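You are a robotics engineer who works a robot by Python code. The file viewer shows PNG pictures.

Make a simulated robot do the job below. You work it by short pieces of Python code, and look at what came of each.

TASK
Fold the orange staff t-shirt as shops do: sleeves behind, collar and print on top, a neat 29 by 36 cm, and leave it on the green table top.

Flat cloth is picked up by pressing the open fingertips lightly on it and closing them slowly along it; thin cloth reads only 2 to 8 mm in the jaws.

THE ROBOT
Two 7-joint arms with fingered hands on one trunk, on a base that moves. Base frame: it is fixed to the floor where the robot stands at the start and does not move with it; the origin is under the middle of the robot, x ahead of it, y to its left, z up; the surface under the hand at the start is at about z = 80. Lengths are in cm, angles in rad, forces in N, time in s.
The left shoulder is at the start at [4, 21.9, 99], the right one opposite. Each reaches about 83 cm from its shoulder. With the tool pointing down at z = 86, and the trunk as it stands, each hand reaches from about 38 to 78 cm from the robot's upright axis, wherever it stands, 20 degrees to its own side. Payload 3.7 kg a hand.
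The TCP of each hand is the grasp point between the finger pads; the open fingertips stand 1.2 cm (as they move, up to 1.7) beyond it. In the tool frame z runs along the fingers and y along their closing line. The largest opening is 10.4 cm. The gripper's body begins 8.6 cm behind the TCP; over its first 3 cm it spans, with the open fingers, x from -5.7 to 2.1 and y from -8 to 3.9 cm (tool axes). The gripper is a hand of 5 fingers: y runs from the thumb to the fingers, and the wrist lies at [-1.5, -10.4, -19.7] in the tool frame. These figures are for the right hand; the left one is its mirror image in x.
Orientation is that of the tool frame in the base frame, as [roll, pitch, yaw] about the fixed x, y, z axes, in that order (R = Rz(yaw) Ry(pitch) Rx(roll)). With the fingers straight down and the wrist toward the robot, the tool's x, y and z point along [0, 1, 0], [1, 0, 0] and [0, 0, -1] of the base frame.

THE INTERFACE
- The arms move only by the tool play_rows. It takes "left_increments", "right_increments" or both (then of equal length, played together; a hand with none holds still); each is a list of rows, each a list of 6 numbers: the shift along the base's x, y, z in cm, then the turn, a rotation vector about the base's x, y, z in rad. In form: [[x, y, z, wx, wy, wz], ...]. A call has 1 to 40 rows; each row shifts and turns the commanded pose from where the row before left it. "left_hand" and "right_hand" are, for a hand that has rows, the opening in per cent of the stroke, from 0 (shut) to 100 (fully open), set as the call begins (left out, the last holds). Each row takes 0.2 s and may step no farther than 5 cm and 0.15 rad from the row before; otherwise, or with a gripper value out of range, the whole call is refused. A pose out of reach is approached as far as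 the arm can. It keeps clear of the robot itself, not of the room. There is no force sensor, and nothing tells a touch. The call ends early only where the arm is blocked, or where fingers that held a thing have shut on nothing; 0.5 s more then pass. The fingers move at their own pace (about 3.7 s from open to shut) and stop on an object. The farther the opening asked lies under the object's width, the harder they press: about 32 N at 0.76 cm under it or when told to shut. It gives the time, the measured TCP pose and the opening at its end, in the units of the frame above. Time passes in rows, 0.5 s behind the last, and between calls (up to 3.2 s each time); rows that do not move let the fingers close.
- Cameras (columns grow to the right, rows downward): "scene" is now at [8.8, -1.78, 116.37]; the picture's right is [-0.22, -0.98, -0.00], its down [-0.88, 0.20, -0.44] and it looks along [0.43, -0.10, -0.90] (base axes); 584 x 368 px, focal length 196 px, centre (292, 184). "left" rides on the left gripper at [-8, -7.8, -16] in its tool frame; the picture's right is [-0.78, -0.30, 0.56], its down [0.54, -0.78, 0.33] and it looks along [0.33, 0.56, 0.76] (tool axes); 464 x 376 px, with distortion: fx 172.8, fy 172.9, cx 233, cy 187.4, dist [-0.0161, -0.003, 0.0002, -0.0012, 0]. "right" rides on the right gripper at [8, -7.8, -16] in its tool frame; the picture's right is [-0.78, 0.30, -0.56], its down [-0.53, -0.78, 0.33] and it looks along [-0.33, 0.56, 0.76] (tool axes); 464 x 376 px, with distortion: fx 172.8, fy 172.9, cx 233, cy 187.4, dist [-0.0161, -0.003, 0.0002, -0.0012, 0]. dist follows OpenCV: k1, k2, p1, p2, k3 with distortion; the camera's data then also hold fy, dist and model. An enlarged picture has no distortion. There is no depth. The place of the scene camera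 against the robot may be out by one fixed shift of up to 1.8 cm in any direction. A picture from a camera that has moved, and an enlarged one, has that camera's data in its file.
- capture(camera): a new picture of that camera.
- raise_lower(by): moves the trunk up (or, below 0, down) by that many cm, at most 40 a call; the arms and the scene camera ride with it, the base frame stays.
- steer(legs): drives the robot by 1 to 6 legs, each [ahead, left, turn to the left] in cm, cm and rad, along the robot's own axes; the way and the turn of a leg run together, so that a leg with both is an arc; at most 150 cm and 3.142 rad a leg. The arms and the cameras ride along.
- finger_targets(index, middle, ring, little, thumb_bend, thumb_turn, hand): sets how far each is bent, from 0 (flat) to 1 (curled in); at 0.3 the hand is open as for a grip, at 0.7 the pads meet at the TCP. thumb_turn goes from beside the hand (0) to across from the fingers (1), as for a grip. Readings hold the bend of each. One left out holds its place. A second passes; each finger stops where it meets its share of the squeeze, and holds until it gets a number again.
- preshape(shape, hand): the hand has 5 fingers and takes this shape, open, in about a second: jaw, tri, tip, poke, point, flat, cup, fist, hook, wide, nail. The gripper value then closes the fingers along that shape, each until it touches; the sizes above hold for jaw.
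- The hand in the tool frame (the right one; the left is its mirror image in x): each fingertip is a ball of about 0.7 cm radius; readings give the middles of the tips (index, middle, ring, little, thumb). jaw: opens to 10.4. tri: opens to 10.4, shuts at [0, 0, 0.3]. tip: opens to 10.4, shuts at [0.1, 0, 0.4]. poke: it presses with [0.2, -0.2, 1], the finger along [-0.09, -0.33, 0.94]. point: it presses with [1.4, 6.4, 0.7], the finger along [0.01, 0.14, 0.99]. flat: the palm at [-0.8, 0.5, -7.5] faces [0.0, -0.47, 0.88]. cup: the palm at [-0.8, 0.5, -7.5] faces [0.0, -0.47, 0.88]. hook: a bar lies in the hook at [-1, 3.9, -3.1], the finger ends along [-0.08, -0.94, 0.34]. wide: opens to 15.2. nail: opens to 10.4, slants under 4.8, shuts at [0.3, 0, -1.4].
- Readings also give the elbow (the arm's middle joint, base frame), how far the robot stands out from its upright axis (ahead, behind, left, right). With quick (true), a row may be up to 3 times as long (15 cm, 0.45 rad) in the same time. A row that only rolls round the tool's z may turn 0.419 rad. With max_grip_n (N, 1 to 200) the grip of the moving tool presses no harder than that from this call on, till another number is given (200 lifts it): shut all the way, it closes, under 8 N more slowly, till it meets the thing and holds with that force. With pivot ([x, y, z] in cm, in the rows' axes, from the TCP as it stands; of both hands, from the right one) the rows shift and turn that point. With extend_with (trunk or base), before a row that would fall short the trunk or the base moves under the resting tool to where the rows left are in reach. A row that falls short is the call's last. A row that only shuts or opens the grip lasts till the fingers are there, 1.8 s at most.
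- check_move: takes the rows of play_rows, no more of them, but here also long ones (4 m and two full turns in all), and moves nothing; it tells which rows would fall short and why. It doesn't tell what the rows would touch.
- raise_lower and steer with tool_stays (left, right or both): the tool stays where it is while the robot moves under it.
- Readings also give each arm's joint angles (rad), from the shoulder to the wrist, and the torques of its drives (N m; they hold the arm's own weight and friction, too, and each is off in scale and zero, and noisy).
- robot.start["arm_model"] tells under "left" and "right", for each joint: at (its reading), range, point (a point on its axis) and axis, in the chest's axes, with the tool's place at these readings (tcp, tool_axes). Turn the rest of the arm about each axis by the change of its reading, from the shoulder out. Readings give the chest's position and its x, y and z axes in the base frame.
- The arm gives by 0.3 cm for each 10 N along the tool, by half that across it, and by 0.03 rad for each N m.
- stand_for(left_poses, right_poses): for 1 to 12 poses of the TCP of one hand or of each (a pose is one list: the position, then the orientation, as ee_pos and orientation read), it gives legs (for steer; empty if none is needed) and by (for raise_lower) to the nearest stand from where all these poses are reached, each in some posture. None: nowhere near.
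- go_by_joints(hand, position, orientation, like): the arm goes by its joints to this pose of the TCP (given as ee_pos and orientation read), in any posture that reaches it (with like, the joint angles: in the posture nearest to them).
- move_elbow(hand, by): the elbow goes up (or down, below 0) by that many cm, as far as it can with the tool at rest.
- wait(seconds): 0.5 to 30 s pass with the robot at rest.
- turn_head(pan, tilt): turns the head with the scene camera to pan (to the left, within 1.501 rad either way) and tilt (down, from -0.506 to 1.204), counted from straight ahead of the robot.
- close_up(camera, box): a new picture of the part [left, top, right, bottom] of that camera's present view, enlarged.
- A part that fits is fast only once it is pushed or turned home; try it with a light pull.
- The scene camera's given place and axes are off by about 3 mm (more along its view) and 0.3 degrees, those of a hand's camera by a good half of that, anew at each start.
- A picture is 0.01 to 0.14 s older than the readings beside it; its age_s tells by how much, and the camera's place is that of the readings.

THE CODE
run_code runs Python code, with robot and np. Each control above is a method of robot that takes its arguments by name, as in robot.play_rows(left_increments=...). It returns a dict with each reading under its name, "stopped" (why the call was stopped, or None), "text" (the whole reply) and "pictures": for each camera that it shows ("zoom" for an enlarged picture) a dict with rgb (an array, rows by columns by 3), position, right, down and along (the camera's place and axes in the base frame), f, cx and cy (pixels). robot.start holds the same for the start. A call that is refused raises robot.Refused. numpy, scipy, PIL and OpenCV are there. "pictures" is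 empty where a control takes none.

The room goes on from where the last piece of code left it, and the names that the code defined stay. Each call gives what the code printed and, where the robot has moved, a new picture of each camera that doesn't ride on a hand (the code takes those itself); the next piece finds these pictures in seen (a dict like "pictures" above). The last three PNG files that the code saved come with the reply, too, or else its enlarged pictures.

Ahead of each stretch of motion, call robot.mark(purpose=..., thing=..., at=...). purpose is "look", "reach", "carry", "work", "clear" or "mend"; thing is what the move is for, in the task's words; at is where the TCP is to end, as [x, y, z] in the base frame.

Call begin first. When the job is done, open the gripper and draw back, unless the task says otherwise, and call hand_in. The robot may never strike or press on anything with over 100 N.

Request:
begin()

```text
The code runs in /workdir/runs/start0.
time: 0.0
left_ee_pos: [35.51, -6.68, 111.39]
left_orientation: [-3.14, -0.001, 1.578]
left_finger_gap: 10.35
left_shape: jaw
left_bend: [0.3, 0.3, 0.3, 0.3, 0.3, 0.97]
left_fingertips: [[-0.58, 5.83, 0.25], [1.09, 5.91, 0.36], [2.82, 6.01, 0.0], [4.3, 5.75, -1.91], [-0.01, -5.92, 0.19]]
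left_joint angles: [2.211, 0.037, -1.133, 1.52, 1.543, -2.011, 1.484]
left_joint torques: [10.29, 4.32, 4.07, -3.06, -0.45, 0.01, -0.02]
left_elbow: [28.98, 21.19, 118.7]
right_ee_pos: [30.77, -38.19, 112.3]
right_orientation: [3.136, 0.002, 1.569]
right_finger_gap: 10.37
right_shape: jaw
right_bend: [0.3, 0.3, 0.3, 0.3, 0.3, 0.97]
right_fingertips: [[0.56, 5.79, 0.23], [-1.06, 5.91, 0.4], [-2.75, 5.92, -0.02], [-4.28, 5.66, -1.85], [-0.09, -5.89, 0.21]]
right_joint angles: [0.459, 2.117, 0.335, 1.813, 2.112, -1.541, 0.38]
right_joint torques: [2.36, 8.93, 5.08, -3.3, -0.24, 0.73, -0.02]
right_elbow: [-1.8, -48.71, 115.1]
trunk travel left (down, up): [-22.7, 24.4]
robot x, y, heading: [-0.01, 0.1, 0.003]
stands out: [43.0, 43.0, 28.0, 57.0]
chest position: [-0.02, -0.2, 98.98]
chest axes: [[1.0, 0.0, 0.0001], [0.0, 1.0, 0.0021], [-0.0001, -0.0021, 1.0]]
head pan, tilt: [-0.223, 1.115]
at 0 s; pictures: scene
```

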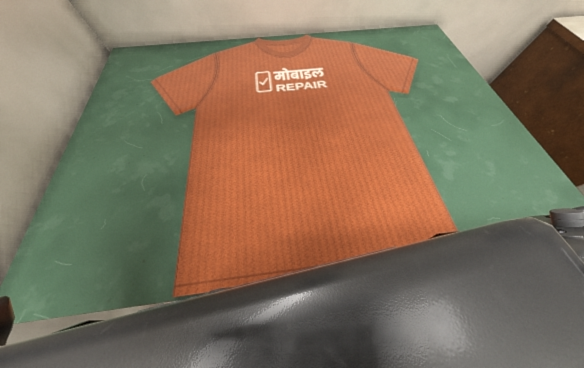

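```python
import numpy as np, cv2, json
from PIL import Image
print(robot.start.keys())
for k,v in robot.start['pictures'].items():
    print(k,{a:(b if a!='rgb' else b.shape) for a,b in v.items()})
print(robot.start['arm_model'])
r=robot.capture(camera='left'); pl=r['pictures']['left']
r=robot.capture(camera='right'); pr=r['pictures']['right']
print({a:(b if a!='rgb' else b.shape) for a,b in pl.items()})
print({a:(b if a!='rgb' else b.shape) for a,b in pr.items()})
Image.fromarray(pl['rgb']).resize((928,752),Image.LANCZOS).save('l.png')
Image.fromarray(pr['rgb']).resize((928,752),Image.LANCZOS).save('r.png')
Image.fromarray(robot.start['pictures']['scene']['rgb']).resize((1168,736),Image.LANCZOS).save('s.png')
```

```text
dict_keys(['stopped', 'text', 'time', 'left_ee_pos', 'left_orientation', 'left_finger_gap', 'left_shape', 'left_bend', 'left_fingertips', 'left_joint angles', 'left_joint torques', 'left_elbow', 'right_ee_pos', 'right_orientation', 'right_finger_gap', 'right_shape', 'right_bend', 'right_fingertips', 'right_joint angles', 'right_joint torques', 'right_elbow', 'trunk travel left (down, up)', 'robot x, y, heading', 'stands out', 'chest position', 'chest axes', 'head pan, tilt', 'pictures', 'arm_model'])
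scene {'position': array([  8.8 ,  -1.78, 116.37]), 'right': array([-0.2208, -0.9753, -0.0021]), 'down': array([-0.876 ,  0.1992, -0.4393]), 'along': array([ 0.4289, -0.0952, -0.8983]), 'f': 195.7, 'cx': 292.0, 'cy': 184.0, 'age_s': 0.064, 'rgb': (368, 584, 3)}
right {'position': array([ 22.94, -30.14, 128.29]), 'right': array([ 0.2907, -0.7763,  0.5592]), 'down': array([-0.7756, -0.5334, -0.3374]), 'along': array([ 0.5602, -0.3357, -0.7573]), 'f': 172.8, 'cx': 233.0, 'cy': 187.4, 'fy': 172.9, 'dist': array([-0.0161, -0.003 ,  0.0002, -0.0012,  0.    ]), 'model': 'radial', 'age_s': 0.084, 'rgb': (376, 464, 3)}
left {'position': array([ 27.89, -14.81, 127.37]), 'right': array([-0.2919, -0.7763, -0.5587]), 'down': array([-0.7804,  0.531 , -0.3302]), 'along': array([ 0.553 ,  0.3396, -0.7608]), 'f': 172.8, 'cx': 233.0, 'cy': 187.4, 'fy': 172.9, 'dist': array([-0.0161, -0.003 ,  0.0002, -0.0012,  0.    ]), 'model': 'radial', 'age_s': 0.09, 'rgb': (376, 464, 3)}
{'left': {'at': [2.21098, 0.03595, -1.13359, 1.52105, 1.54322, -2.01062, 1.48336], 'range': [[-1.15192, 2.96706], [-0.40143, 2.56563], [-2.56563, 2.56563], [0.03491, 2.51327], [-2.86234, 2.86234], [-2.00713, 2.00713], [-3.00197, 3.00197]], 'point': [[4.01, 15.27, 0.03], [4.01, 22.12, 0.01], [11.64, 22.47, 5.69], [28.98, 21.49, 19.67], [28.86, 13.2, 24.48], [25.14, -4.75, 32.25], [28.44, -4.74, 27.85]], 'axis': [[0.0, -1.0, 0.0021], [-0.5973, 0.0017, 0.802], [-0.8015, -0.0371, -0.5968], [0.5533, -0.4246, -0.7166], [0.1867, 0.9016, -0.3902], [-0.7963, -0.0938, -0.5976], [-0.6001, -0.0019, 0.7999]], 'slides': [False, False, False, False, False, False, False], 'tcp': [35.55, -6.23, 12.5], 'tool_axes': [[-0.0063, 1.0, -0.0023], [1.0, 0.0063, -0.0021], [-0.0021, -0.0023, -1.0]]}, 'right': {'at': [0.45832, 2.11691, 0.3351, 1.81427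, 2.11115, -1.54095, 0.38048], 'range': [[-1.15192, 2.96706], [-0.40143, 2.56563], [-2.56563, 2.56563], [0.03491, 2.51327], [-2.86234, 2.86234], [-2.00713, 2.00713], [-3.00197, 3.00197]], 'point': [[4.01, -14.86, 0.09], [4.01, -21.71, 0.1], [1.83, -29.83, 4.55], [-1.83, -48.44, 16.27], [5.16, -46.52, 22.53], [20.23, -39.1, 33.23], [23.57, -39.13, 28.85]], 'axis': [[0.0, -1.0, 0.0021], [-0.8968, -0.0009, -0.4423], [-0.2297, -0.8536, 0.4675], [-0.6519, 0.4916, 0.5773], [0.7567, 0.3729, 0.537], [0.2936, -0.9277, 0.2305], [0.6064, -0.0057, -0.7951]], 'slides': [False, False, False, False, False, False, False], 'tcp': [30.79, -37.73, 13.55], 'tool_axes': [[0.0019, 1.0, -0.0057], [1.0, -0.0019, 0.0058], [0.0058, -0.0057, -1.0]]}}
{'position': array([ 27.89, -14.81, 127.37]), 'right': array([-0.2919, -0.7763, -0.5587]), 'down': array([-0.7804,  0.531 , -0.3302]), 'along': array([ 0.553 ,  0.3396, -0.7608]), 'f': 172.8, 'cx': 233.0, 'cy': 187.4, 'fy': 172.9, 'dist': array([-0.0161, -0.003 ,  0.0002, -0.0012,  0.    ]), 'model': 'radial', 'age_s': 0.09, 'rgb': (376, 464, 3)}
{'position': array([ 22.94, -30.14, 128.29]), 'right': array([ 0.2907, -0.7763,  0.5592]), 'down': array([-0.7756, -0.5334, -0.3374]), 'along': array([ 0.5602, -0.3357, -0.7573]), 'f': 172.8, 'cx': 233.0, 'cy': 187.4, 'fy': 172.9, 'dist': array([-0.0161, -0.003 ,  0.0002, -0.0012,  0.    ]), 'model': 'radial', 'age_s': 0.084, 'rgb': (376, 464, 3)}
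at 0 s; pictures: l.png, r.png, s.png
```

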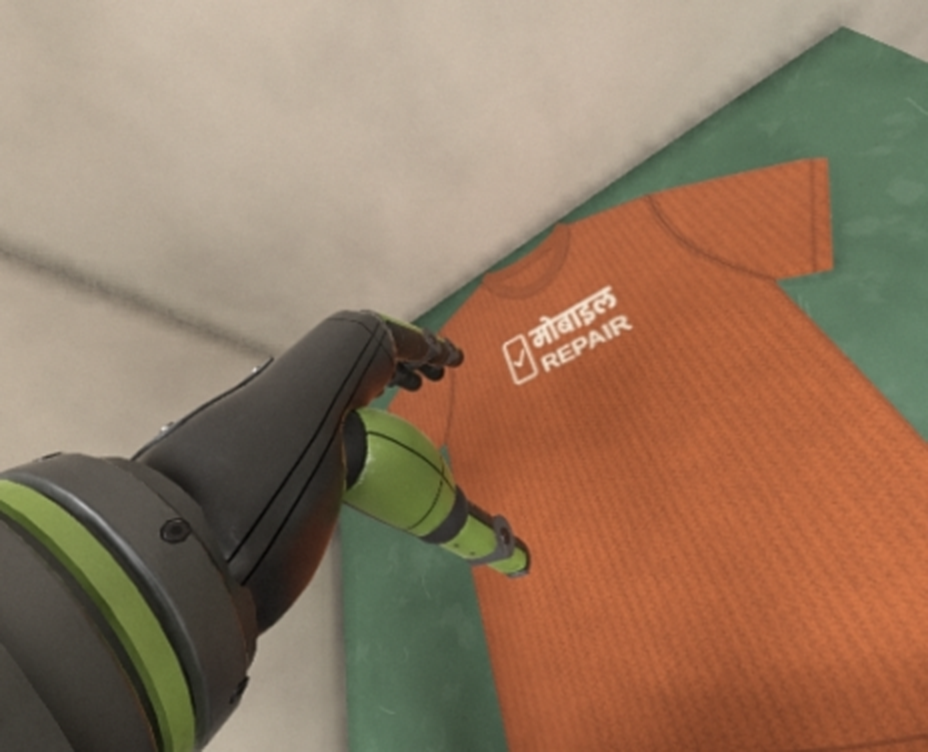

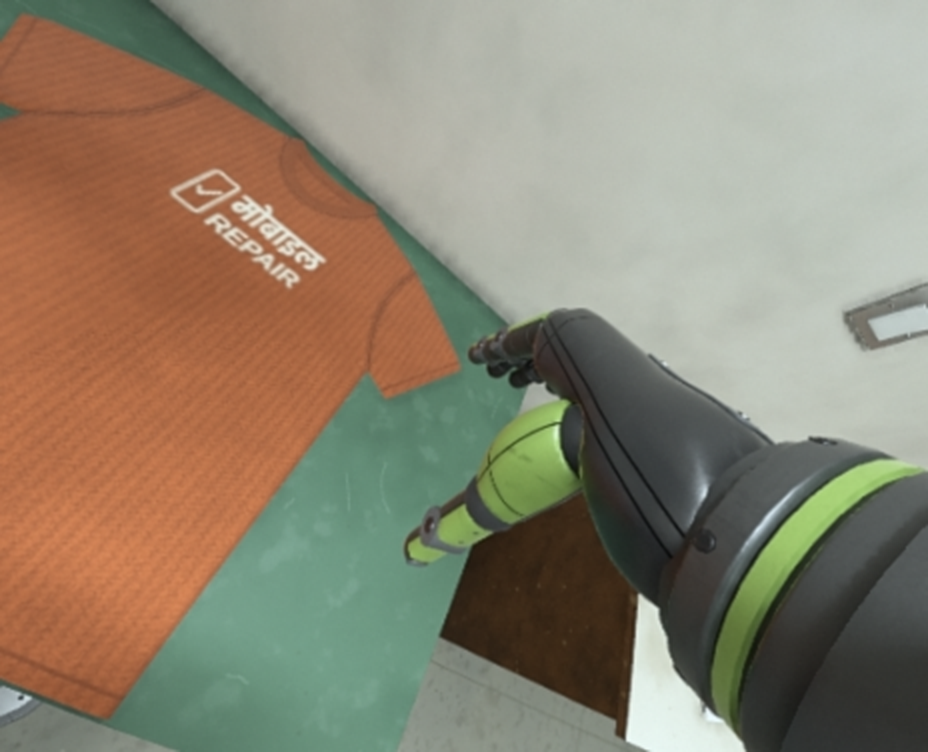

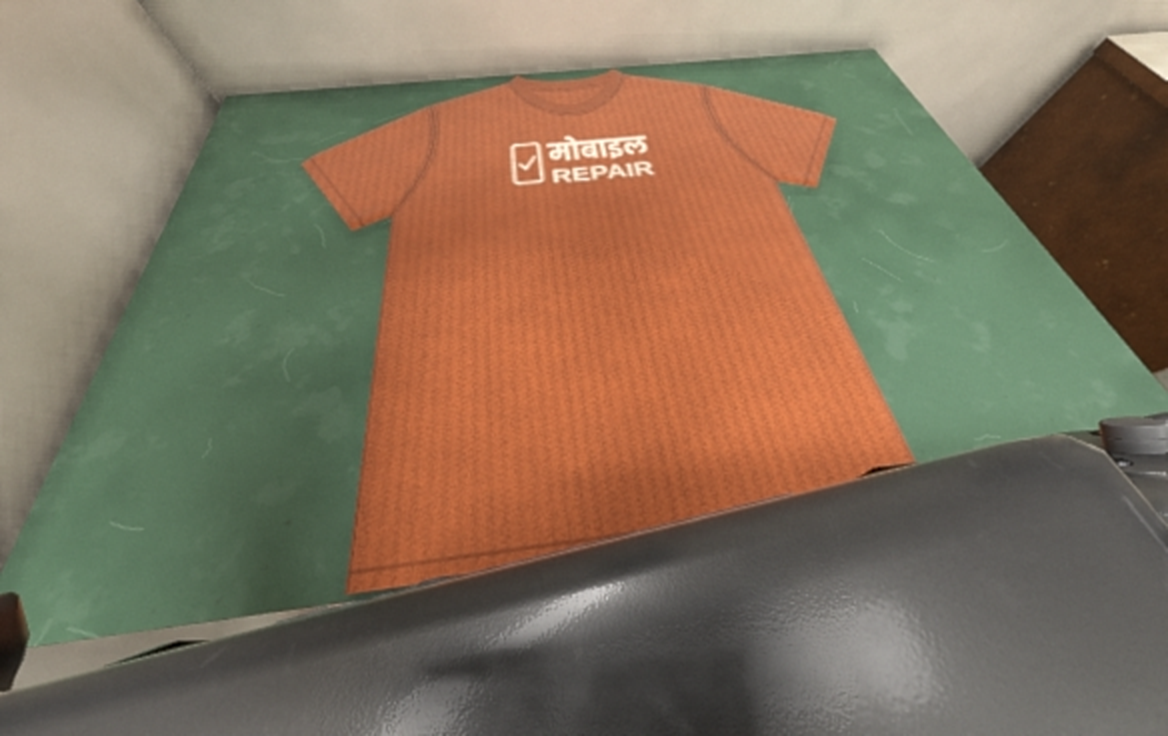

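```python
def ray(p,u,v):
    if 'dist' in p and p.get('dist') is not None:
        K=np.array([[p['f'],0,p['cx']],[0,p.get('fy',p['f']),p['cy']],[0,0,1.]])
        xy=cv2.undistortPoints(np.array([[[u,v]]],float),K,np.array(p['dist'],float))[0,0]
    else: xy=((u-p['cx'])/p['f'],(v-p['cy'])/p['f'])
    d=p['along']+xy[0]*p['right']+xy[1]*p['down']
    return np.array(p['position'],float),d/np.linalg.norm(d)
def onz(p,u,v,z):
    o,d=ray(p,u,v); return o+d*(z-o[2])/d[2]
def tri(obs):
    A=np.zeros((3,3));b=np.zeros(3);R=[]
    for p,u,v in obs:
        o,d=ray(p,u,v);M=np.eye(3)-np.outer(d,d);A+=M;b+=M@o;R.append((o,M))
    X=np.linalg.solve(A,b);return X,[round(float(np.linalg.norm(M@(X-o))),2) for o,M in R]
def proj(p,X):
    X=np.asarray(X,float);D=X-p['position']
    z=D@p['along'];x=(D@p['right'])/z;y=(D@p['down'])/z
    if 'dist' in p and p.get('dist') is not None:
        k1,k2,p1,p2,k3=p['dist'];r2=x*x+y*y;rad=1+k1*r2+k2*r2*r2+k3*r2**3
        x,y=x*rad+2*p1*x*y+p2*(r2+2*x*x),y*rad+p1*(r2+2*y*y)+2*p2*x*y
        z=np.where(r2>5,-1,z)
    return p['f']*x+p['cx'],p.get('fy',p['f'])*y+p['cy'],z
def ortho(p,z,xr=(-5,95),yr=(-70,60),s=8,grid=True):
    xs=np.arange(xr[1],xr[0],-1/s);ys=np.arange(yr[1],yr[0],-1/s)
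    Y,X=np.meshgrid(ys,xs);P=np.stack([X,Y,np.full_like(X,z)],-1)
    u,v,d=proj(p,P);u=np.where(d>0,u,-10)
    im=cv2.remap(p['rgb'],u.astype(np.float32),v.astype(np.float32),cv2.INTER_CUBIC)
    if grid:
        ov=im.copy()
        for x in range(int(np.ceil(xr[0]/10))*10,int(xr[1])+1,10):
            r=int((xr[1]-x)*s);cv2.line(ov,(0,r),(im.shape[1],r),(255,255,255),1);cv2.putText(im,str(x),(2,r-2),0,0.45,(255,255,0),1);cv2.putText(ov,str(x),(2,r-2),0,0.45,(255,255,0),1)
        for y in range(int(np.ceil(yr[0]/10))*10,int(yr[1])+1,10):
            c=int((yr[1]-y)*s);cv2.line(ov,(c,0),(c,im.shape[0]),(255,255,255),1);cv2.putText(im,str(y),(c+2,12),0,0.45,(255,255,0),1);cv2.putText(ov,str(y),(c+2,12),0,0.45,(255,255,0),1)
        im=cv2.addWeighted(im,0.7,ov,0.3,0)
    return im
ps=robot.start['pictures']['scene']
h=lambda a:(a-0.5)/2
print('r sleeve top',tri([(ps,h(836),h(119)),(pl,h(828),h(158)),(pr,h(459),h(370))]))
print('r sleeve bot',tri([(ps,h(817),h(187)),(pl,h(833),h(269)),(pr,h(386),h(398))]))
print('r armpit',tri([(ps,h(780),h(183)),(pl,h(779),h(280)),(pr,h(368),h(373))]))
print('collar r',tri([(ps,h(615),h(70)),(pl,h(562),h(223)),(pr,h(376),h(208))]))
print('l sleeve top',tri([(ps,h(302),h(163)),(pr,h(23),h(14))]))
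print('table far r',tri([(ps,h(873),h(49)),(pl,h(842),h(27))]))
for n,p in (('s',ps),('l',pl),('r',pr)): Image.fromarray(ortho(p,80)).save('o%s.png'%n)
```

```text
r sleeve top (array([ 57.38221604, -49.35295092,  81.26289869]), [0.85, 0.56, 0.34])
r sleeve bot (array([ 45.28542822, -40.11476785,  81.06414088]), [0.96, 0.55, 0.54])
r armpit (array([ 47.43298188, -36.06116613,  80.79486599]), [1.0, 0.56, 0.54])
collar r (array([ 77.61466608, -21.96488463,  80.73884649]), [0.44, 0.41, 0.41])
l sleeve top (array([65.90225991, 25.764547  , 80.32315598]), [0.24, 0.24])
table far r (array([ 74.34029672, -65.93840662,  80.3970779 ]), [0.77, 0.77])
at 0 s; pictures: os.png, ol.png, or.png
```

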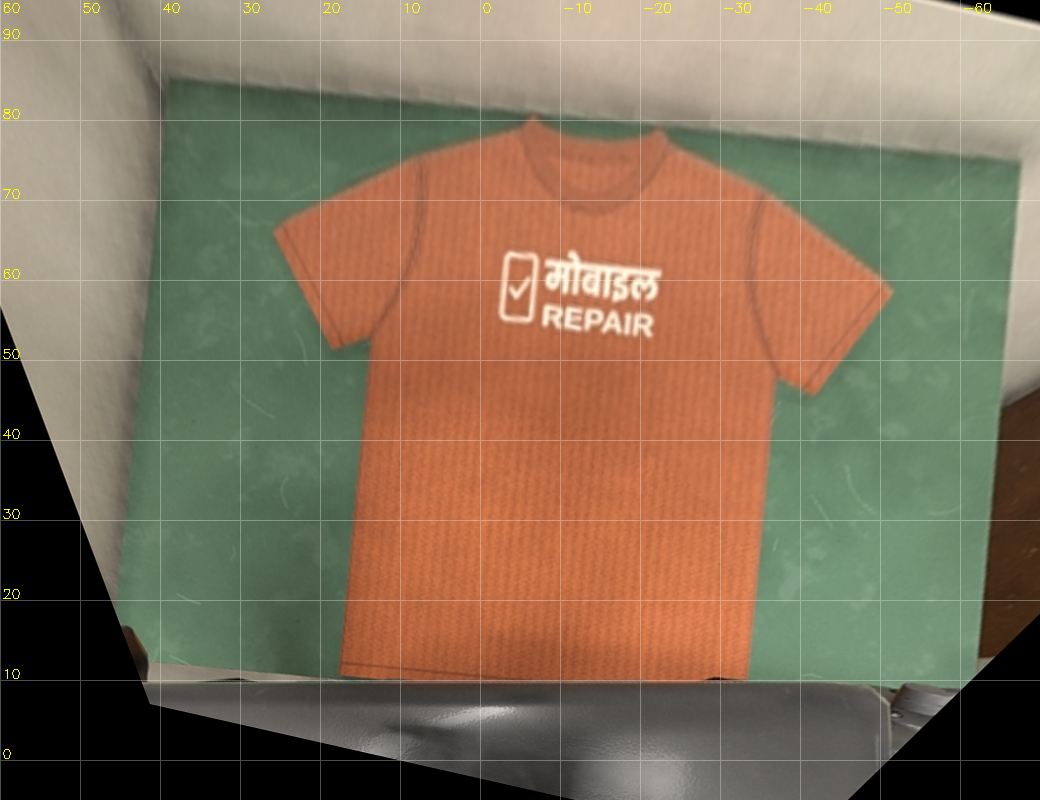

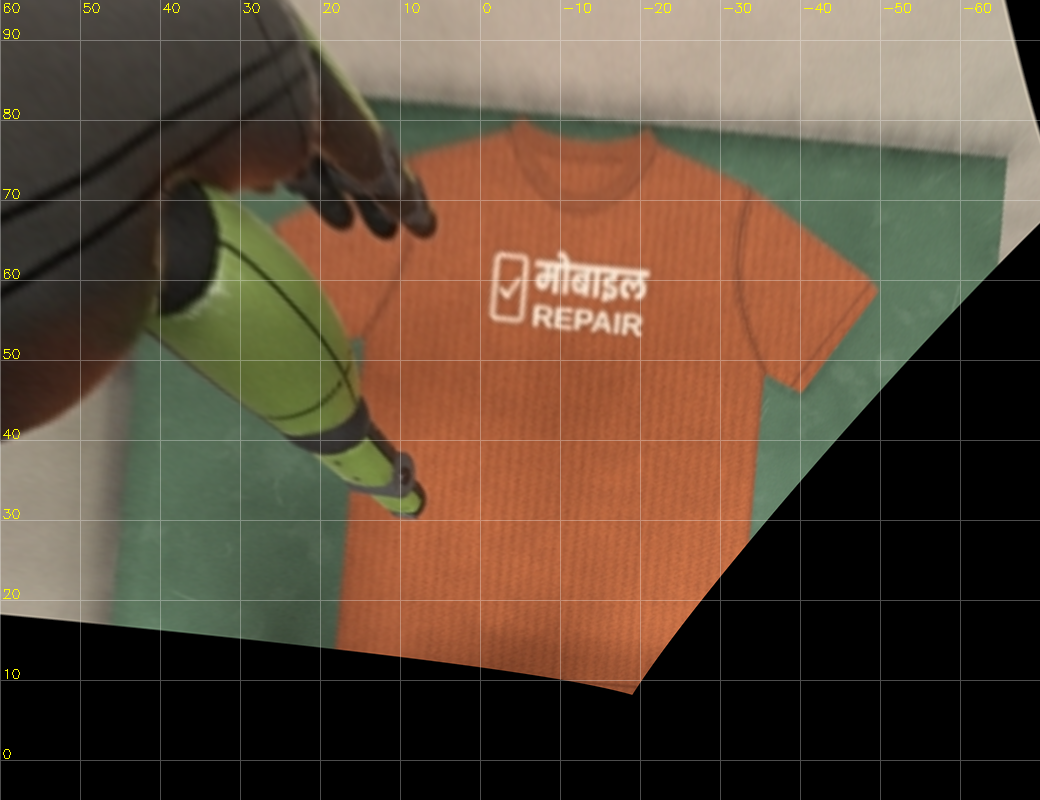

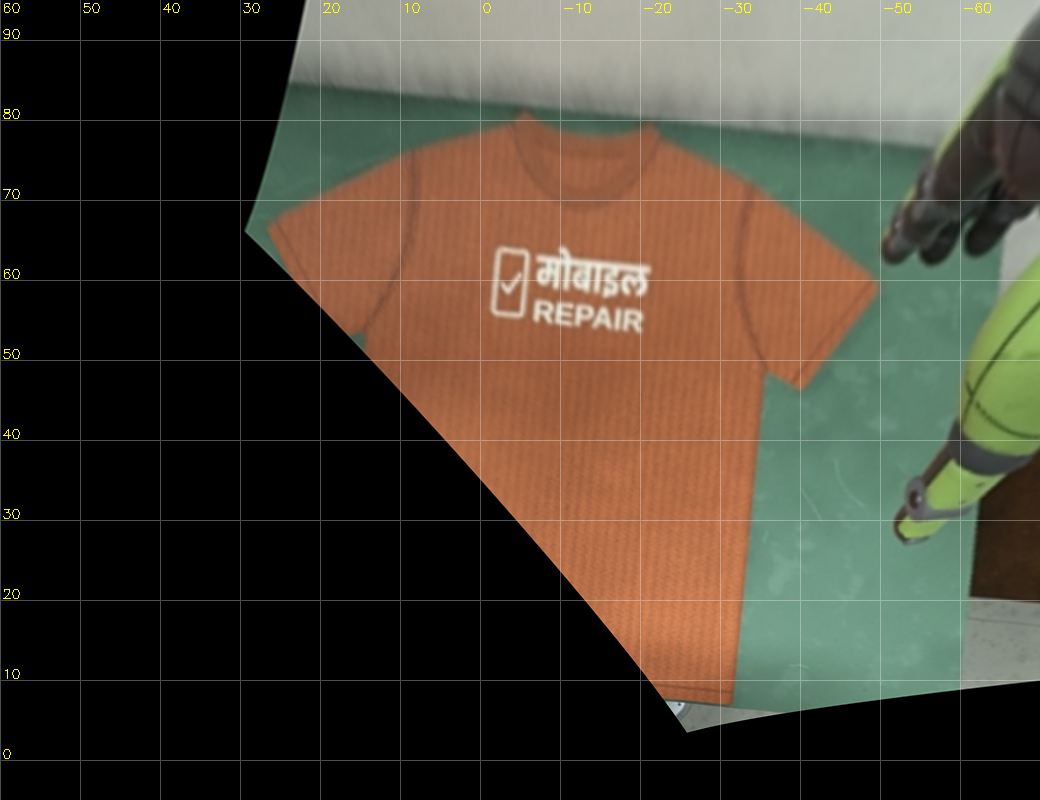

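```python
def zoom(cam,box,name=None):
    r=robot.close_up(camera=cam,box=[int(b) for b in box]);p=r['pictures']['zoom']
    if name: Image.fromarray(p['rgb']).save(name)
    return p
z1=zoom('scene',[200,10,400,136],'z1.png')
print({a:(b if a!='rgb' else b.shape) for a,b in z1.items()})
z2=zoom('right',[0,276,124,376],'z2.png')
z3=zoom('scene',[0,242,200,368],'z3.png')
import inspect
print([m for m in dir(robot) if not m.startswith('_')])
print(robot.start['text'])
```

```text
{'position': array([  8.8 ,  -1.78, 116.37]), 'right': array([-0.2208, -0.9753, -0.0021]), 'down': array([-0.876 ,  0.1992, -0.4393]), 'along': array([ 0.4289, -0.0952, -0.8983]), 'f': 571.5, 'cx': 268.6, 'cy': 508.1, 'age_s': 0.064, 'rgb': (368, 584, 3)}
['Refused', 'start']
time: 0.0
left_ee_pos: [35.51, -6.68, 111.39]
left_orientation: [-3.14, -0.001, 1.578]
left_finger_gap: 10.35
left_shape: jaw
left_bend: [0.3, 0.3, 0.3, 0.3, 0.3, 0.97]
left_fingertips: [[-0.58, 5.83, 0.25], [1.09, 5.91, 0.36], [2.82, 6.01, 0.0], [4.3, 5.75, -1.91], [-0.01, -5.92, 0.19]]
left_joint angles: [2.211, 0.037, -1.133, 1.52, 1.543, -2.011, 1.484]
left_joint torques: [10.29, 4.32, 4.07, -3.06, -0.45, 0.01, -0.02]
left_elbow: [28.98, 21.19, 118.7]
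right_ee_pos: [30.77, -38.19, 112.3]
right_orientation: [3.136, 0.002, 1.569]
right_finger_gap: 10.37
right_shape: jaw
right_bend: [0.3, 0.3, 0.3, 0.3, 0.3, 0.97]
right_fingertips: [[0.56, 5.79, 0.23], [-1.06, 5.91, 0.4], [-2.75, 5.92, -0.02], [-4.28, 5.66, -1.85], [-0.09, -5.89, 0.21]]
right_joint angles: [0.459, 2.117, 0.335, 1.813, 2.112, -1.541, 0.38]
right_joint torques: [2.36, 8.93, 5.08, -3.3, -0.24, 0.73, -0.02]
right_elbow: [-1.8, -48.71, 115.1]
trunk travel left (down, up): [-22.7, 24.4]
robot x, y, heading: [-0.01, 0.1, 0.003]
stands out: [43.0, 43.0, 28.0, 57.0]
chest position: [-0.02, -0.2, 98.98]
chest axes: [[1.0, 0.0, 0.0001], [0.0, 1.0, 0.0021], [-0.0001, -0.0021, 1.0]]
head pan, tilt: [-0.223, 1.115]
at 0 s; pictures: z1.png, z2.png, z3.png
```

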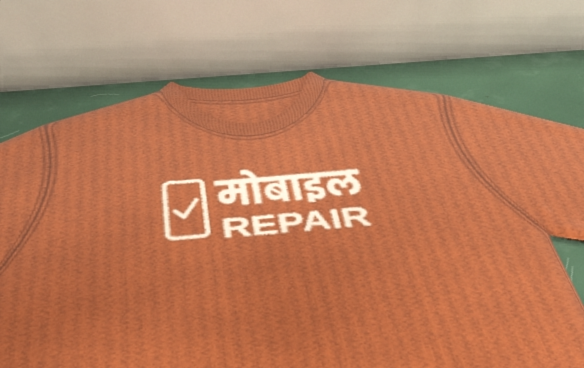

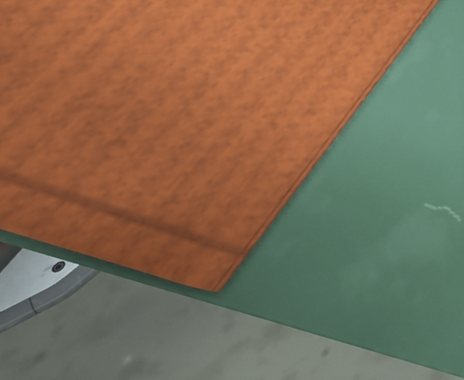

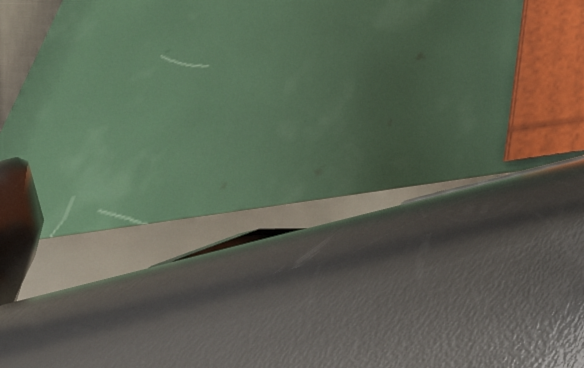

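```python
# precise stereo of the print with zooms
zs=zoom('scene',[242,50,342,113]); zl=zoom('left',[240,128,328,200]); zr=zoom('right',[76,76,170,152])
def ncc_shift(a,b):
    a=cv2.cvtColor(a,cv2.COLOR_RGB2GRAY).astype(np.float32);b=cv2.cvtColor(b,cv2.COLOR_RGB2GRAY).astype(np.float32)
    m=60;t=a[m:-m,m:-m];r=cv2.matchTemplate(b,t,cv2.TM_CCOEFF_NORMED);_,mx,_,l=cv2.minMaxLoc(r);return (l[1]-m),(l[0]-m),mx
for z in (79.5,80,80.3,80.6,81):
    o=[ortho(p,z,(50,67),(-25,2),s=25,grid=False) for p in (zs,zl,zr)]
    print(z,'l->r',np.round(-np.array(ncc_shift(o[1],o[2]))/25,2)[:2],'l->s',np.round(-np.array(ncc_shift(o[1],o[0]))/25,2)[:2])
def outline(p,z,s=10,xr=(-5,95),yr=(-70,60)):
    im=ortho(p,z,xr,yr,s,False).astype(int)
    m=((im[...,0]-im[...,1])>22).astype(np.uint8)
    c=max(cv2.findContours(m,cv2.RETR_EXTERNAL,cv2.CHAIN_APPROX_NONE)[0],key=cv2.contourArea)
    a=cv2.approxPolyDP(c,4,True)[:,0]
    return np.c_[xr[1]-a[:,1]/s,yr[1]-a[:,0]/s]
for n,p in (('s',ps),('l',pl),('r',pr)): print(n,np.round(outline(p,80.3),1).tolist())
```

```text
79.5 l->r [ 0.76 -0.04] l->s [ 0.36 -1.48]
80 l->r [ 0.72 -0.2 ] l->s [-0.   -1.32]
80.3 l->r [ 0.68 -0.28] l->s [-0.2 -1.2]
80.6 l->r [ 0.64 -0.36] l->s [-0.44 -1.08]
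81 l->r [ 0.6  -0.48] l->s [-0.72 -0.92]
s [[66.0, 25.2], [64.6, 25.3], [51.6, 18.7], [51.1, 18.0], [52.3, 14.6], [52.0, 13.6], [10.7, 17.4], [9.5, 6.7], [9.5, -24.9], [10.2, -33.1], [46.8, -36.6], [47.2, -37.6], [45.5, -41.0], [46.1, -42.1], [57.8, -50.9], [58.5, -50.9], [60.6, -48.9], [70.4, -35.8], [76.1, -24.3], [78.3, -22.3], [76.8, -17.3], [77.0, -13.1], [78.6, -8.1], [80.0, -6.8], [78.4, -4.8], [74.4, 9.2], [67.3, 23.6]]
l [[67.2, 24.8], [66.4, 25.5], [65.5, 25.3], [59.9, 20.5], [52.8, 16.7], [52.2, 14.5], [46.1, 15.3], [40.0, 12.1], [38.5, 10.9], [37.6, 8.7], [35.2, 8.4], [32.7, 7.0], [31.2, 7.3], [30.3, 9.0], [30.6, 10.5], [33.3, 13.7], [33.4, 16.1], [14.1, 17.9], [10.7, -7.7], [8.4, -18.6], [27.4, -33.5], [47.8, -35.4], [46.0, -40.0], [58.4, -49.4], [60.7, -47.7], [69.8, -35.8], [76.4, -23.0], [78.4, -21.0], [77.2, -17.5], [77.0, -13.7], [78.0, -8.7], [79.9, -5.3], [78.5, -3.5], [75.0, 9.0], [74.0, 9.4], [71.9, 7.7], [66.7, 6.0], [66.0, 6.7], [67.5, 9.8], [65.4, 11.3], [65.5, 12.5], [70.0, 16.0], [67.4, 16.0], [66.6, 16.8], [66.8, 18.4], [68.9, 20.6]]
r [[66.6, 25.7], [65.4, 25.9], [60.3, 23.4], [53.0, 16.3], [53.3, 14.2], [50.3, 13.8], [26.4, -7.8], [8.0, -22.7], [7.2, -31.3], [47.7, -35.4], [48.4, -36.0], [46.4, -39.7], [46.6, -40.4], [58.1, -49.2], [59.3, -49.3], [60.5, -48.3], [70.9, -35.0], [77.0, -23.0], [78.7, -21.5], [77.5, -17.3], [77.4, -13.6], [78.5, -8.9], [80.3, -6.0], [78.9, -3.8], [74.8, 10.4], [67.9, 24.2]]
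at 0 s; pictures: 007_zoom.png, 008_zoom.png, 009_zoom.png
```

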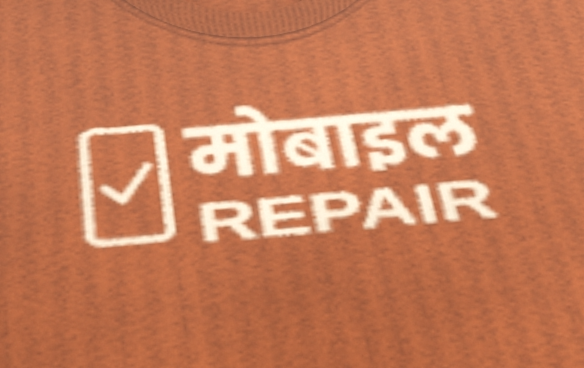

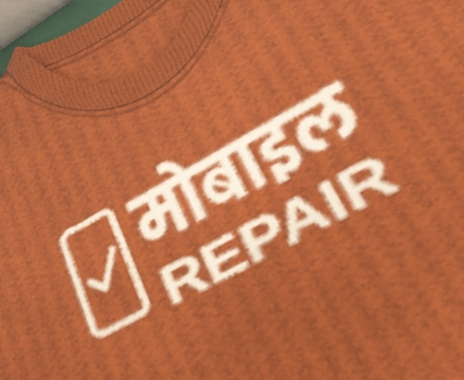

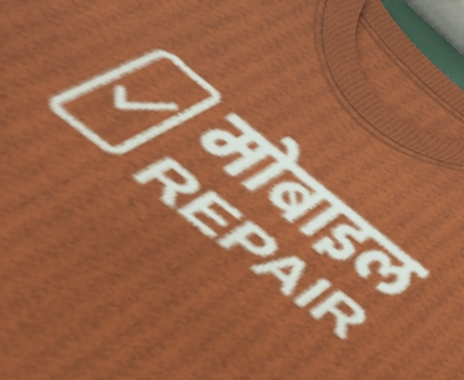

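```python
from scipy.spatial.transform import Rotation as Ro
SOFF=np.array([0.3,1.2,0.0])
O=np.array([9.2,-6.5]);ang=-0.095
U=np.array([np.cos(ang),np.sin(ang)]);V=np.array([-np.sin(ang),np.cos(ang)])
def sh(u,v,z=81.0): return np.r_[O+u*U+v*V,z]
RD=np.array([[0,1,0],[1,0,0],[0,0,-1.]]).T
def Rz(a): return Ro.from_rotvec([0,0,a]).as_matrix()
def rv(v): return Ro.from_rotvec(v).as_matrix()
def eul(R): return Ro.from_matrix(R).as_euler('xyz').tolist()
def pose(p,R): return [float(x) for x in p]+eul(R)
for yaw in (0,0.7,1.47,-0.9,-1.66):
  for tilt in (0,0.5):
    Rf=rv([0,-tilt,0])@Rz(yaw)@RD; Rn=Rz(yaw)@RD
    for near in ('left','right'):
        far='right' if near=='left' else 'left'
        try:
            r=robot.stand_for(**{near+'_poses':[pose(sh(3,-14.5),Rn)],far+'_poses':[pose(sh(63,-14.5),Rf)]})
            print(yaw,tilt,'near',near,r['text'][:200].replace('\n',' | '))
        except Exception as e: print(yaw,tilt,near,'ERR',e)
```

```text
0 0 near left legs: [[7.5, 0.0, 0.0], [0.0, 0.0, 0.524]] | by: 20.0
0 0 near right legs: [[-7.5, -7.5, 0.0], [0.0, 0.0, -1.571]] | by: 0.0
0 0.5 near left legs: [[7.5, 0.0, 0.0], [0.0, 0.0, 0.524]] | by: 20.0
0 0.5 near right legs: [[-7.5, -7.5, 0.0], [0.0, 0.0, -1.047]] | by: 0.0
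0.7 0 near left legs: [[0.0, 0.0, 1.047]] | by: 20.0
0.7 0 near right legs: [[0.0, -15.0, 0.0], [0.0, 0.0, -1.047]] | by: 20.0
0.7 0.5 near left legs: [[0.0, 0.0, 1.047]] | by: 20.0
0.7 0.5 near right legs: [[0.0, -7.5, 0.0], [0.0, 0.0, -1.047]] | by: 10.0
1.47 0 near left legs: None | by: None
1.47 0 near right legs: [[0.0, -22.5, 0.0], [0.0, 0.0, -1.047]] | by: 20.0
1.47 0.5 near left legs: None | by: None
1.47 0.5 near right legs: [[0.0, -22.5, 0.0], [0.0, 0.0, -1.047]] | by: 20.0
-0.9 0 near left legs: [[-7.5, -30.0, 0.0], [0.0, 0.0, 1.047]] | by: 10.0
-0.9 0 near right legs: [[0.0, 0.0, -1.047]] | by: 20.0
-0.9 0.5 near left legs: [[-7.5, -22.5, 0.0], [0.0, 0.0, 0.524]] | by: 0.0
-0.9 0.5 near right legs: [[0.0, 0.0, -1.047]] | by: 20.0
-1.66 0 near left legs: None | by: None
-1.66 0 near right legs: None | by: None
-1.66 0.5 near left legs: [[-7.5, -22.5, 0.0], [0.0, 0.0, 1.047]] | by: 10.0
-1.66 0.5 near right legs: [[0.0, 7.5, 0.0], [0.0, 0.0, -1.047]] | by: 10.0
at 0 s; pictures: scene
```

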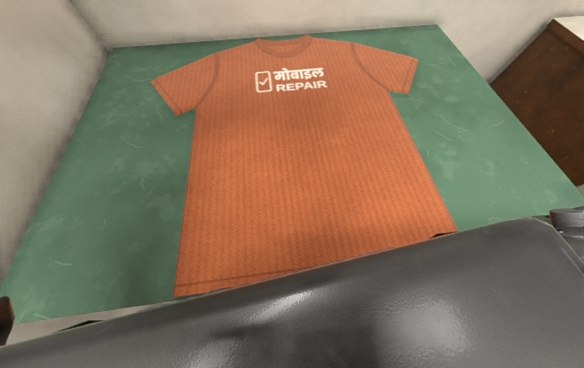

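```python
import time
AM=robot.start['arm_model']
def fk(hand,q):
    m=AM[hand];R=np.eye(3);t=np.zeros(3);pts=[];axs=[]
    for i in range(7):
        a=np.array(m['axis'][i]);a=a/np.linalg.norm(a);p=np.array(m['point'][i])
        pts.append(R@p+t);axs.append(R@a)
        Ri=rv(a*(q[i]-m['at'][i]));t=t+R@(p-Ri@p);R=R@Ri
    return R@np.array(m['tcp'])+t,R@np.array(m['tool_axes']).T,np.array(pts),np.array(axs)
for hnd in ('left','right'):
    p,R,pts,axs=fk(hnd,np.zeros(7));print(hnd,np.round(p,1),np.round(R,2).tolist());print(np.round(pts,1).tolist());print(np.round(axs,2).tolist())
t0=time.time()
r=robot.stand_for(right_poses=[pose([25,-20,61],RD)]);print(r['text'],r.keys(),time.time()-t0)
t0=time.time()
r=robot.check_move(right_increments=[[0,10,-30,0,0,0],[-10,0,0,0,0,0],[-10,0,0,0,0,0]]);print(r['text'],r.keys(),time.time()-t0)
```

```text
left [  0.5  20.4 -83. ] [[0.0, 0.8, -0.6], [1.0, -0.0, -0.0], [-0.0, -0.6, -0.8]]
[[4.0, 15.3, 0.0], [4.0, 22.1, 0.0], [4.0, 22.1, -9.5], [6.0, 22.1, -31.7], [4.0, 22.0, -41.1], [4.0, 22.0, -61.0], [4.0, 22.0, -66.5]]
[[0.0, -1.0, 0.0], [1.0, 0.0, -0.0], [0.0, 0.0, 1.0], [-0.0, -1.0, 0.0], [0.0, 0.0, 1.0], [0.0, -1.0, 0.0], [0.0, 0.0, 1.0]]
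right [  0.5 -20.4 -82.9] [[0.0, 0.8, -0.6], [1.0, -0.0, -0.0], [-0.0, -0.6, -0.8]]
[[4.0, -14.9, 0.1], [4.0, -21.7, 0.1], [4.0, -21.7, -9.4], [6.0, -21.8, -31.6], [4.0, -21.8, -41.0], [4.0, -21.8, -60.9], [4.0, -21.9, -66.4]]
[[0.0, -1.0, 0.0], [-1.0, 0.0, 0.0], [-0.0, -0.0, -1.0], [-0.0, -1.0, 0.0], [-0.0, -0.0, -1.0], [-0.0, -1.0, 0.0], [-0.0, -0.0, -1.0]]
legs: []
by: 10.0 dict_keys(['stopped', 'text', 'legs', 'by', 'pictures']) 0.3055262565612793
right hand would fall short: row 1, 2, 3 (row 1: joint 4 at its end (1 is at the shoulder); short by 9.2 cm and 0.0 rad; no clear posture reaches the last pose from here; it does with the base 7.1 cm ahead and 7.1 to the left and the trunk moved by -15.0; with extend_with the robot looks for a place from which the rows are in reach)
right fingertips at the last pose, as now bent (base frame): [[16.6, -27.5, 82.1], [16.7, -29.2, 82.0], [16.7, -30.9, 82.4], [16.5, -32.4, 84.4], [4.9, -28.1, 82.2]] dict_keys(['stopped', 'text', 'right hand would fall short', 'right fingertips at the last pose, as now bent (base frame)', 'pictures']) 0.5716400146484375
at 0 s; pictures: scene
```

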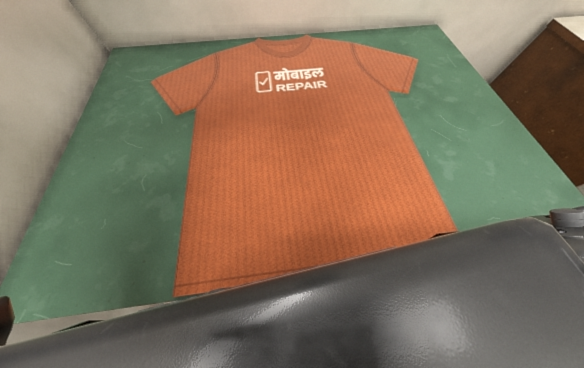

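```python
for z in (10,20,30,40):
    print(z,[np.round(onz(z2,u,v,z),1).tolist() for u,v in ((0,332),(35,316),(75,292),(97,271),(58,267))])
print('table edge',[np.round(onz(z2,u,v,80),1).tolist() for u,v in ((0,243),(200,298),(463,376))], 'hem',np.round(onz(z2,218,291,80.2),1))
print([np.round(onz(z3,u,v,80)+SOFF,1).tolist() for u,v in ((45,237),(300,203),(510,172),(505,160),(0,130),(60,0))])
a=zoom('right',[0,310,80,376],'z1.png')
b=zoom('right',[160,220,352,376],'z2.png')
c=zoom('scene',[400,130,584,246],'z3.png')
for nm,(u,v) in dict(cab_bot_l=(440/2,636/2),cab_bot_r=(618/2,722/2)).items(): print(nm,np.round(onz(pr,u,v,0),1))
```

```text
10 [[-21.6, -16.9, 10.0], [-20.2, -18.7, 10.0], [-17.9, -20.5, 10.0], [-16.0, -21.0, 10.0], [-16.2, -17.4, 10.0]]
20 [[-17.9, -18.1, 20.0], [-16.5, -19.7, 20.0], [-14.5, -21.3, 20.0], [-12.7, -21.8, 20.0], [-12.9, -18.5, 20.0]]
30 [[-14.1, -19.2, 30.0], [-12.9, -20.7, 30.0], [-11.0, -22.1, 30.0], [-9.5, -22.6, 30.0], [-9.6, -19.6, 30.0]]
40 [[-10.3, -20.3, 40.0], [-9.2, -21.6, 40.0], [-7.6, -22.9, 40.0], [-6.2, -23.3, 40.0], [-6.3, -20.7, 40.0]]
table edge [[7.4, -22.4, 80.0], [6.7, -31.0, 80.0], [5.2, -45.4, 80.0]] hem [  7.1 -31.5  80.2]
[[12.7, 42.3, 80.0], [11.3, 29.5, 80.0], [10.3, 18.5, 80.0], [10.9, 18.8, 80.0], [18.8, 46.7, 80.0], [26.0, 46.1, 80.0]]
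cab_bot_l [  16.5 -113.2    0. ]
cab_bot_r [   6.8 -216.5    0. ]
at 0 s; pictures: z1.png, z2.png, z3.png
```

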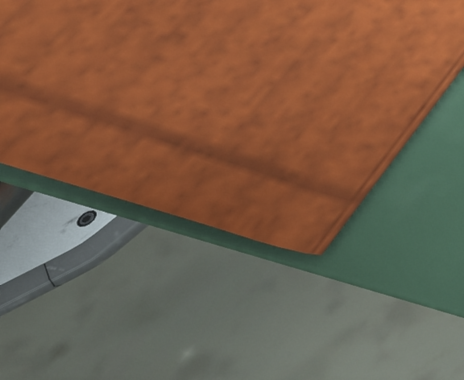

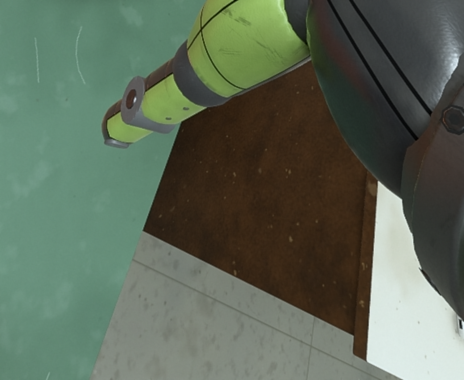

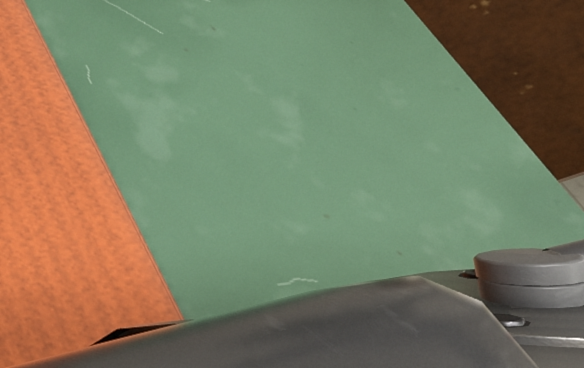

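```python
from scipy.optimize import least_squares
def ik(hand,p,R,q0,wq=0.02):
    rg=np.array(AM[hand]['range']);mid=rg.mean(1);half=(rg[:,1]-rg[:,0])/2
    def f(q):
        pp,RR,_,_=fk(hand,q)
        return np.r_[pp-p,20*Ro.from_matrix(RR@R.T).as_rotvec(),0.3*((q-mid)/half)**4]
    s=least_squares(f,np.clip(q0,rg[:,0]+1e-3,rg[:,1]-1e-3),bounds=(rg[:,0],rg[:,1]),max_nfev=60)
    q=s.x;err=np.linalg.norm(f(q)[:6]);mar=np.minimum(q-rg[:,0],rg[:,1]-q)
    return q,err,mar
def tochest(p,R,c,hd,zc):
    M=Rz(-hd);return M@(np.array(p)-np.array([c[0],c[1],zc])),M@R
QN={'left':np.array([0.3,1.0,-0.2,1.8,1.3,-0.6,0.3]),'right':np.array([0.3,1.0,-0.2,1.8,1.3,-0.6,0.3])}
U3=np.r_[U,0];V3=np.r_[V,0]
RV=Rz(ang+np.pi/2)@RD
def Rfar(t): return rv(-V3*t)@RV
print(np.round(Rfar(0.3),2))
for hd,c in ((0.7,(-4,-25)),(0.8,(-6,-22)),(0.9,(-8,-20)),(1.0,(-10,-18)),(0.9,(-6,-24))):
  for zc in (99,109,117):
    out=[]
    for hand,p,R in (('left',sh(3,14.5),RV),('right',sh(63.5,14.5),Rfar(0.35))):
        pc,Rc=tochest(p,R,c,hd,zc);q,e,m=ik(hand,pc,Rc,QN[hand]);el=fk(hand,q)[2]
        out.append('%s p%s e%.1f m%.2f(j%d) q%s elbow%s'%(hand[0],np.round(pc).astype(int),e,m.min(),m.argmin()+1,np.round(q,1),np.round(el[3]).astype(int)))
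    print(hd,c,zc,'\n   '.join(['']+out))
```

```text
[[-0.95  0.09  0.29]
 [ 0.09  1.   -0.03]
 [-0.3  -0.   -0.96]]
0.7 (-4, -25) 99 
   l p[ 34  14 -18] e0.0 m0.13(j4) q[ 2.2  0.4 -2.1  2.4  1.5 -1.6  2.6] elbow[29 33 16]
   r p[ 77 -30 -18] e1.1 m0.11(j4) q[ 1.5  0.2 -1.   0.1  1.4 -0.9 -1.1] elbow[ 35 -28   0]
0.7 (-4, -25) 109 
   l p[ 34  14 -28] e0.0 m0.18(j4) q[ 1.8  0.4 -2.1  2.3  1.1 -1.7  2.8] elbow[34 33  4]
   r p[ 77 -30 -28] e1.6 m0.10(j4) q[ 1.4  0.2 -1.   0.1  1.4 -0.8 -1.2] elbow[ 35 -27  -5]
0.7 (-4, -25) 117 
   l p[ 34  14 -36] e0.0 m0.21(j6) q[-0.1 -0.2 -0.5  2.2 -0.8 -1.8  0.9] elbow[  2  16 -31]
   r p[ 77 -30 -36] e3.0 m0.10(j4) q[ 1.2  0.2 -0.9  0.1  1.4 -0.6 -1.3] elbow[ 34 -27  -9]
0.8 (-6, -22) 99 
   l p[ 35   7 -18] e0.0 m0.27(j4) q[ 2.2  0.2 -2.   2.2  1.5 -1.5  2.6] elbow[30 26 17]
   r p[ 73 -41 -18] e0.0 m0.24(j4) q[ 1.5  0.4 -0.8  0.3  1.2 -1.1 -1.1] elbow[ 33 -34  -1]
0.8 (-6, -22) 109 
   l p[ 35   7 -28] e0.0 m0.26(j7) q[ 1.8  0.2 -2.1  2.2  1.2 -1.7  2.7] elbow[35 25  6]
   r p[ 73 -41 -28] e0.4 m0.13(j4) q[ 1.4  0.4 -0.8  0.2  1.4 -0.9 -1.3] elbow[ 33 -33  -5]
0.8 (-6, -22) 117 
   l p[ 35   7 -36] e0.0 m0.18(j6) q[-0.1 -0.2 -0.6  2.1 -0.9 -1.8  0.9] elbow[  4  14 -31]
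   r p[ 73 -41 -36] e1.7 m0.10(j4) q[ 1.2  0.4 -0.8  0.1  1.5 -0.7 -1.4] elbow[ 33 -32  -9]
0.9 (-8, -20) 99 
   l p[ 35   0 -18] e0.0 m0.41(j2) q[ 2.1  0.  -1.9  2.1  1.6 -1.5  2.6] elbow[31 20 17]
   r p[ 68 -50 -18] e0.0 m0.43(j4) q[ 1.4  0.7 -0.9  0.5  1.3 -1.1 -1.1] elbow[ 29 -41  -2]
0.9 (-8, -20) 109 
   l p[ 35   0 -28] e0.0 m0.00(j6) q[ 0.1 -0.4 -0.8  2.1 -1.  -2.   0.8] elbow[  8   8 -28]
   r p[ 68 -50 -28] e0.0 m0.27(j4) q[ 1.3  0.6 -0.5  0.3  1.1 -1.  -1.3] elbow[ 30 -39  -7]
0.9 (-8, -20) 117 
   l p[ 35   0 -36] e0.0 m0.15(j2) q[ 0.  -0.3 -0.8  1.9 -0.8 -1.9  1. ] elbow[  6  13 -30]
   r p[ 68 -50 -36] e1.2 m0.11(j4) q[ 1.2  0.5 -0.7  0.1  1.5 -0.8 -1.4] elbow[ 30 -37  -9]
1.0 (-10, -18) 99 
   l p[ 34  -6 -18] e0.0 m0.26(j2) q[ 2.1 -0.1 -1.9  2.   1.5 -1.6  2.5] elbow[31 16 15]
   r p[ 62 -60 -18] e0.0 m0.50(j4) q[ 1.4  0.9 -0.8  0.5  1.4 -1.1 -1.1] elbow[ 25 -45  -3]
1.0 (-10, -18) 109 
   l p[ 34  -6 -28] e0.9 m0.00(j2) q[ 0.1 -0.4 -0.9  1.9 -0.9 -2.   0.9] elbow[  9   8 -28]
   r p[ 62 -60 -28] e0.0 m0.36(j4) q[ 1.2  0.8 -0.5  0.4  1.2 -1.  -1.3] elbow[ 26 -43  -8]
1.0 (-10, -18) 117 
   l p[ 34  -6 -36] e0.0 m0.10(j2) q[ 0.1 -0.3 -0.9  1.8 -0.8 -1.9  1.1] elbow[  8  11 -30]
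   r p[ 62 -60 -36] e0.9 m0.11(j4) q[ 1.1  0.7 -0.5  0.1  1.3 -0.8 -1.5] elbow[ 28 -41  -9]
0.9 (-6, -24) 99 
   l p[ 37   4 -18] e0.0 m0.35(j4) q[ 2.1  0.2 -2.   2.2  1.5 -1.5  2.5] elbow[31 25 16]
   r p[ 70 -46 -18] e0.0 m0.47(j4) q[ 1.4  0.6 -0.9  0.5  1.3 -1.1 -1. ] elbow[ 30 -39  -3]
0.9 (-6, -24) 109 
   l p[ 37   4 -28] e0.0 m0.02(j6) q[ 0.1 -0.3 -0.7  2.1 -0.9 -2.   0.7] elbow[  9  10 -29]
   r p[ 70 -46 -28] e0.0 m0.33(j4) q[ 1.2  0.5 -0.6  0.4  1.1 -0.9 -1.1] elbow[ 31 -37  -7]
0.9 (-6, -24) 117 
   l p[ 37   4 -36] e0.0 m0.19(j6) q[ 0.  -0.2 -0.7  2.  -0.8 -1.8  0.9] elbow[  6  15 -31]
   r p[ 70 -46 -36] e1.0 m0.11(j4) q[ 1.2  0.5 -0.8  0.1  1.4 -0.7 -1.4] elbow[ 31 -35  -9]
at 0 s; pictures: none, as the robot has not moved
```

```python
robot.mark(purpose='look',thing='floor to the right of the robot, before the base turns',at=robot.start['right_ee_pos'])
r=robot.turn_head(pan=-1.45,tilt=1.115)
print(r['text'])
p=robot.capture(camera='scene')['pictures']['scene']
Image.fromarray(p['rgb']).resize((1168,736),Image.LANCZOS).save('s.png')
Image.fromarray(ortho(p,0,(-120,100),(-200,60),s=4)).save('o.png')
```

```text
time: 1.8
left_ee_pos: [35.5, -6.67, 111.38]
left_orientation: [-3.14, -0.003, 1.578]
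left_finger_gap: 10.35
left_shape: jaw
left_bend: [0.3, 0.3, 0.3, 0.3, 0.3, 0.97]
left_fingertips: [[-0.58, 5.83, 0.25], [1.09, 5.91, 0.36], [2.82, 6.01, 0.0], [4.3, 5.75, -1.91], [-0.01, -5.92, 0.19]]
left_joint angles: [2.211, 0.035, -1.134, 1.522, 1.543, -2.011, 1.484]
left_joint torques: [10.29, 4.52, 4.14, -3.05, -0.44, 0.04, 0.0]
left_elbow: [28.98, 21.19, 118.7]
right_ee_pos: [30.77, -38.21, 112.31]
right_orientation: [3.135, 0.0, 1.569]
right_finger_gap: 10.37
right_shape: jaw
right_bend: [0.3, 0.3, 0.3, 0.3, 0.3, 0.97]
right_fingertips: [[0.56, 5.79, 0.23], [-1.06, 5.91, 0.4], [-2.75, 5.92, -0.02], [-4.28, 5.66, -1.85], [-0.09, -5.89, 0.21]]
right_joint angles: [0.459, 2.117, 0.335, 1.813, 2.112, -1.541, 0.38]
right_joint torques: [2.16, 9.27, 5.0, -3.17, -0.24, 0.7, -0.01]
right_elbow: [-1.8, -48.71, 115.1]
trunk travel left (down, up): [-22.7, 24.4]
robot x, y, heading: [-0.01, 0.1, 0.003]
stands out: [43.0, 43.0, 28.0, 57.0]
chest position: [-0.03, -0.2, 98.98]
chest axes: [[1.0, 0.0, 0.0002], [0.0, 1.0, 0.0021], [-0.0002, -0.0021, 1.0]]
head pan, tilt: [-1.449, 1.115]
at 2 s; pictures: scene, s.png, o.png
```

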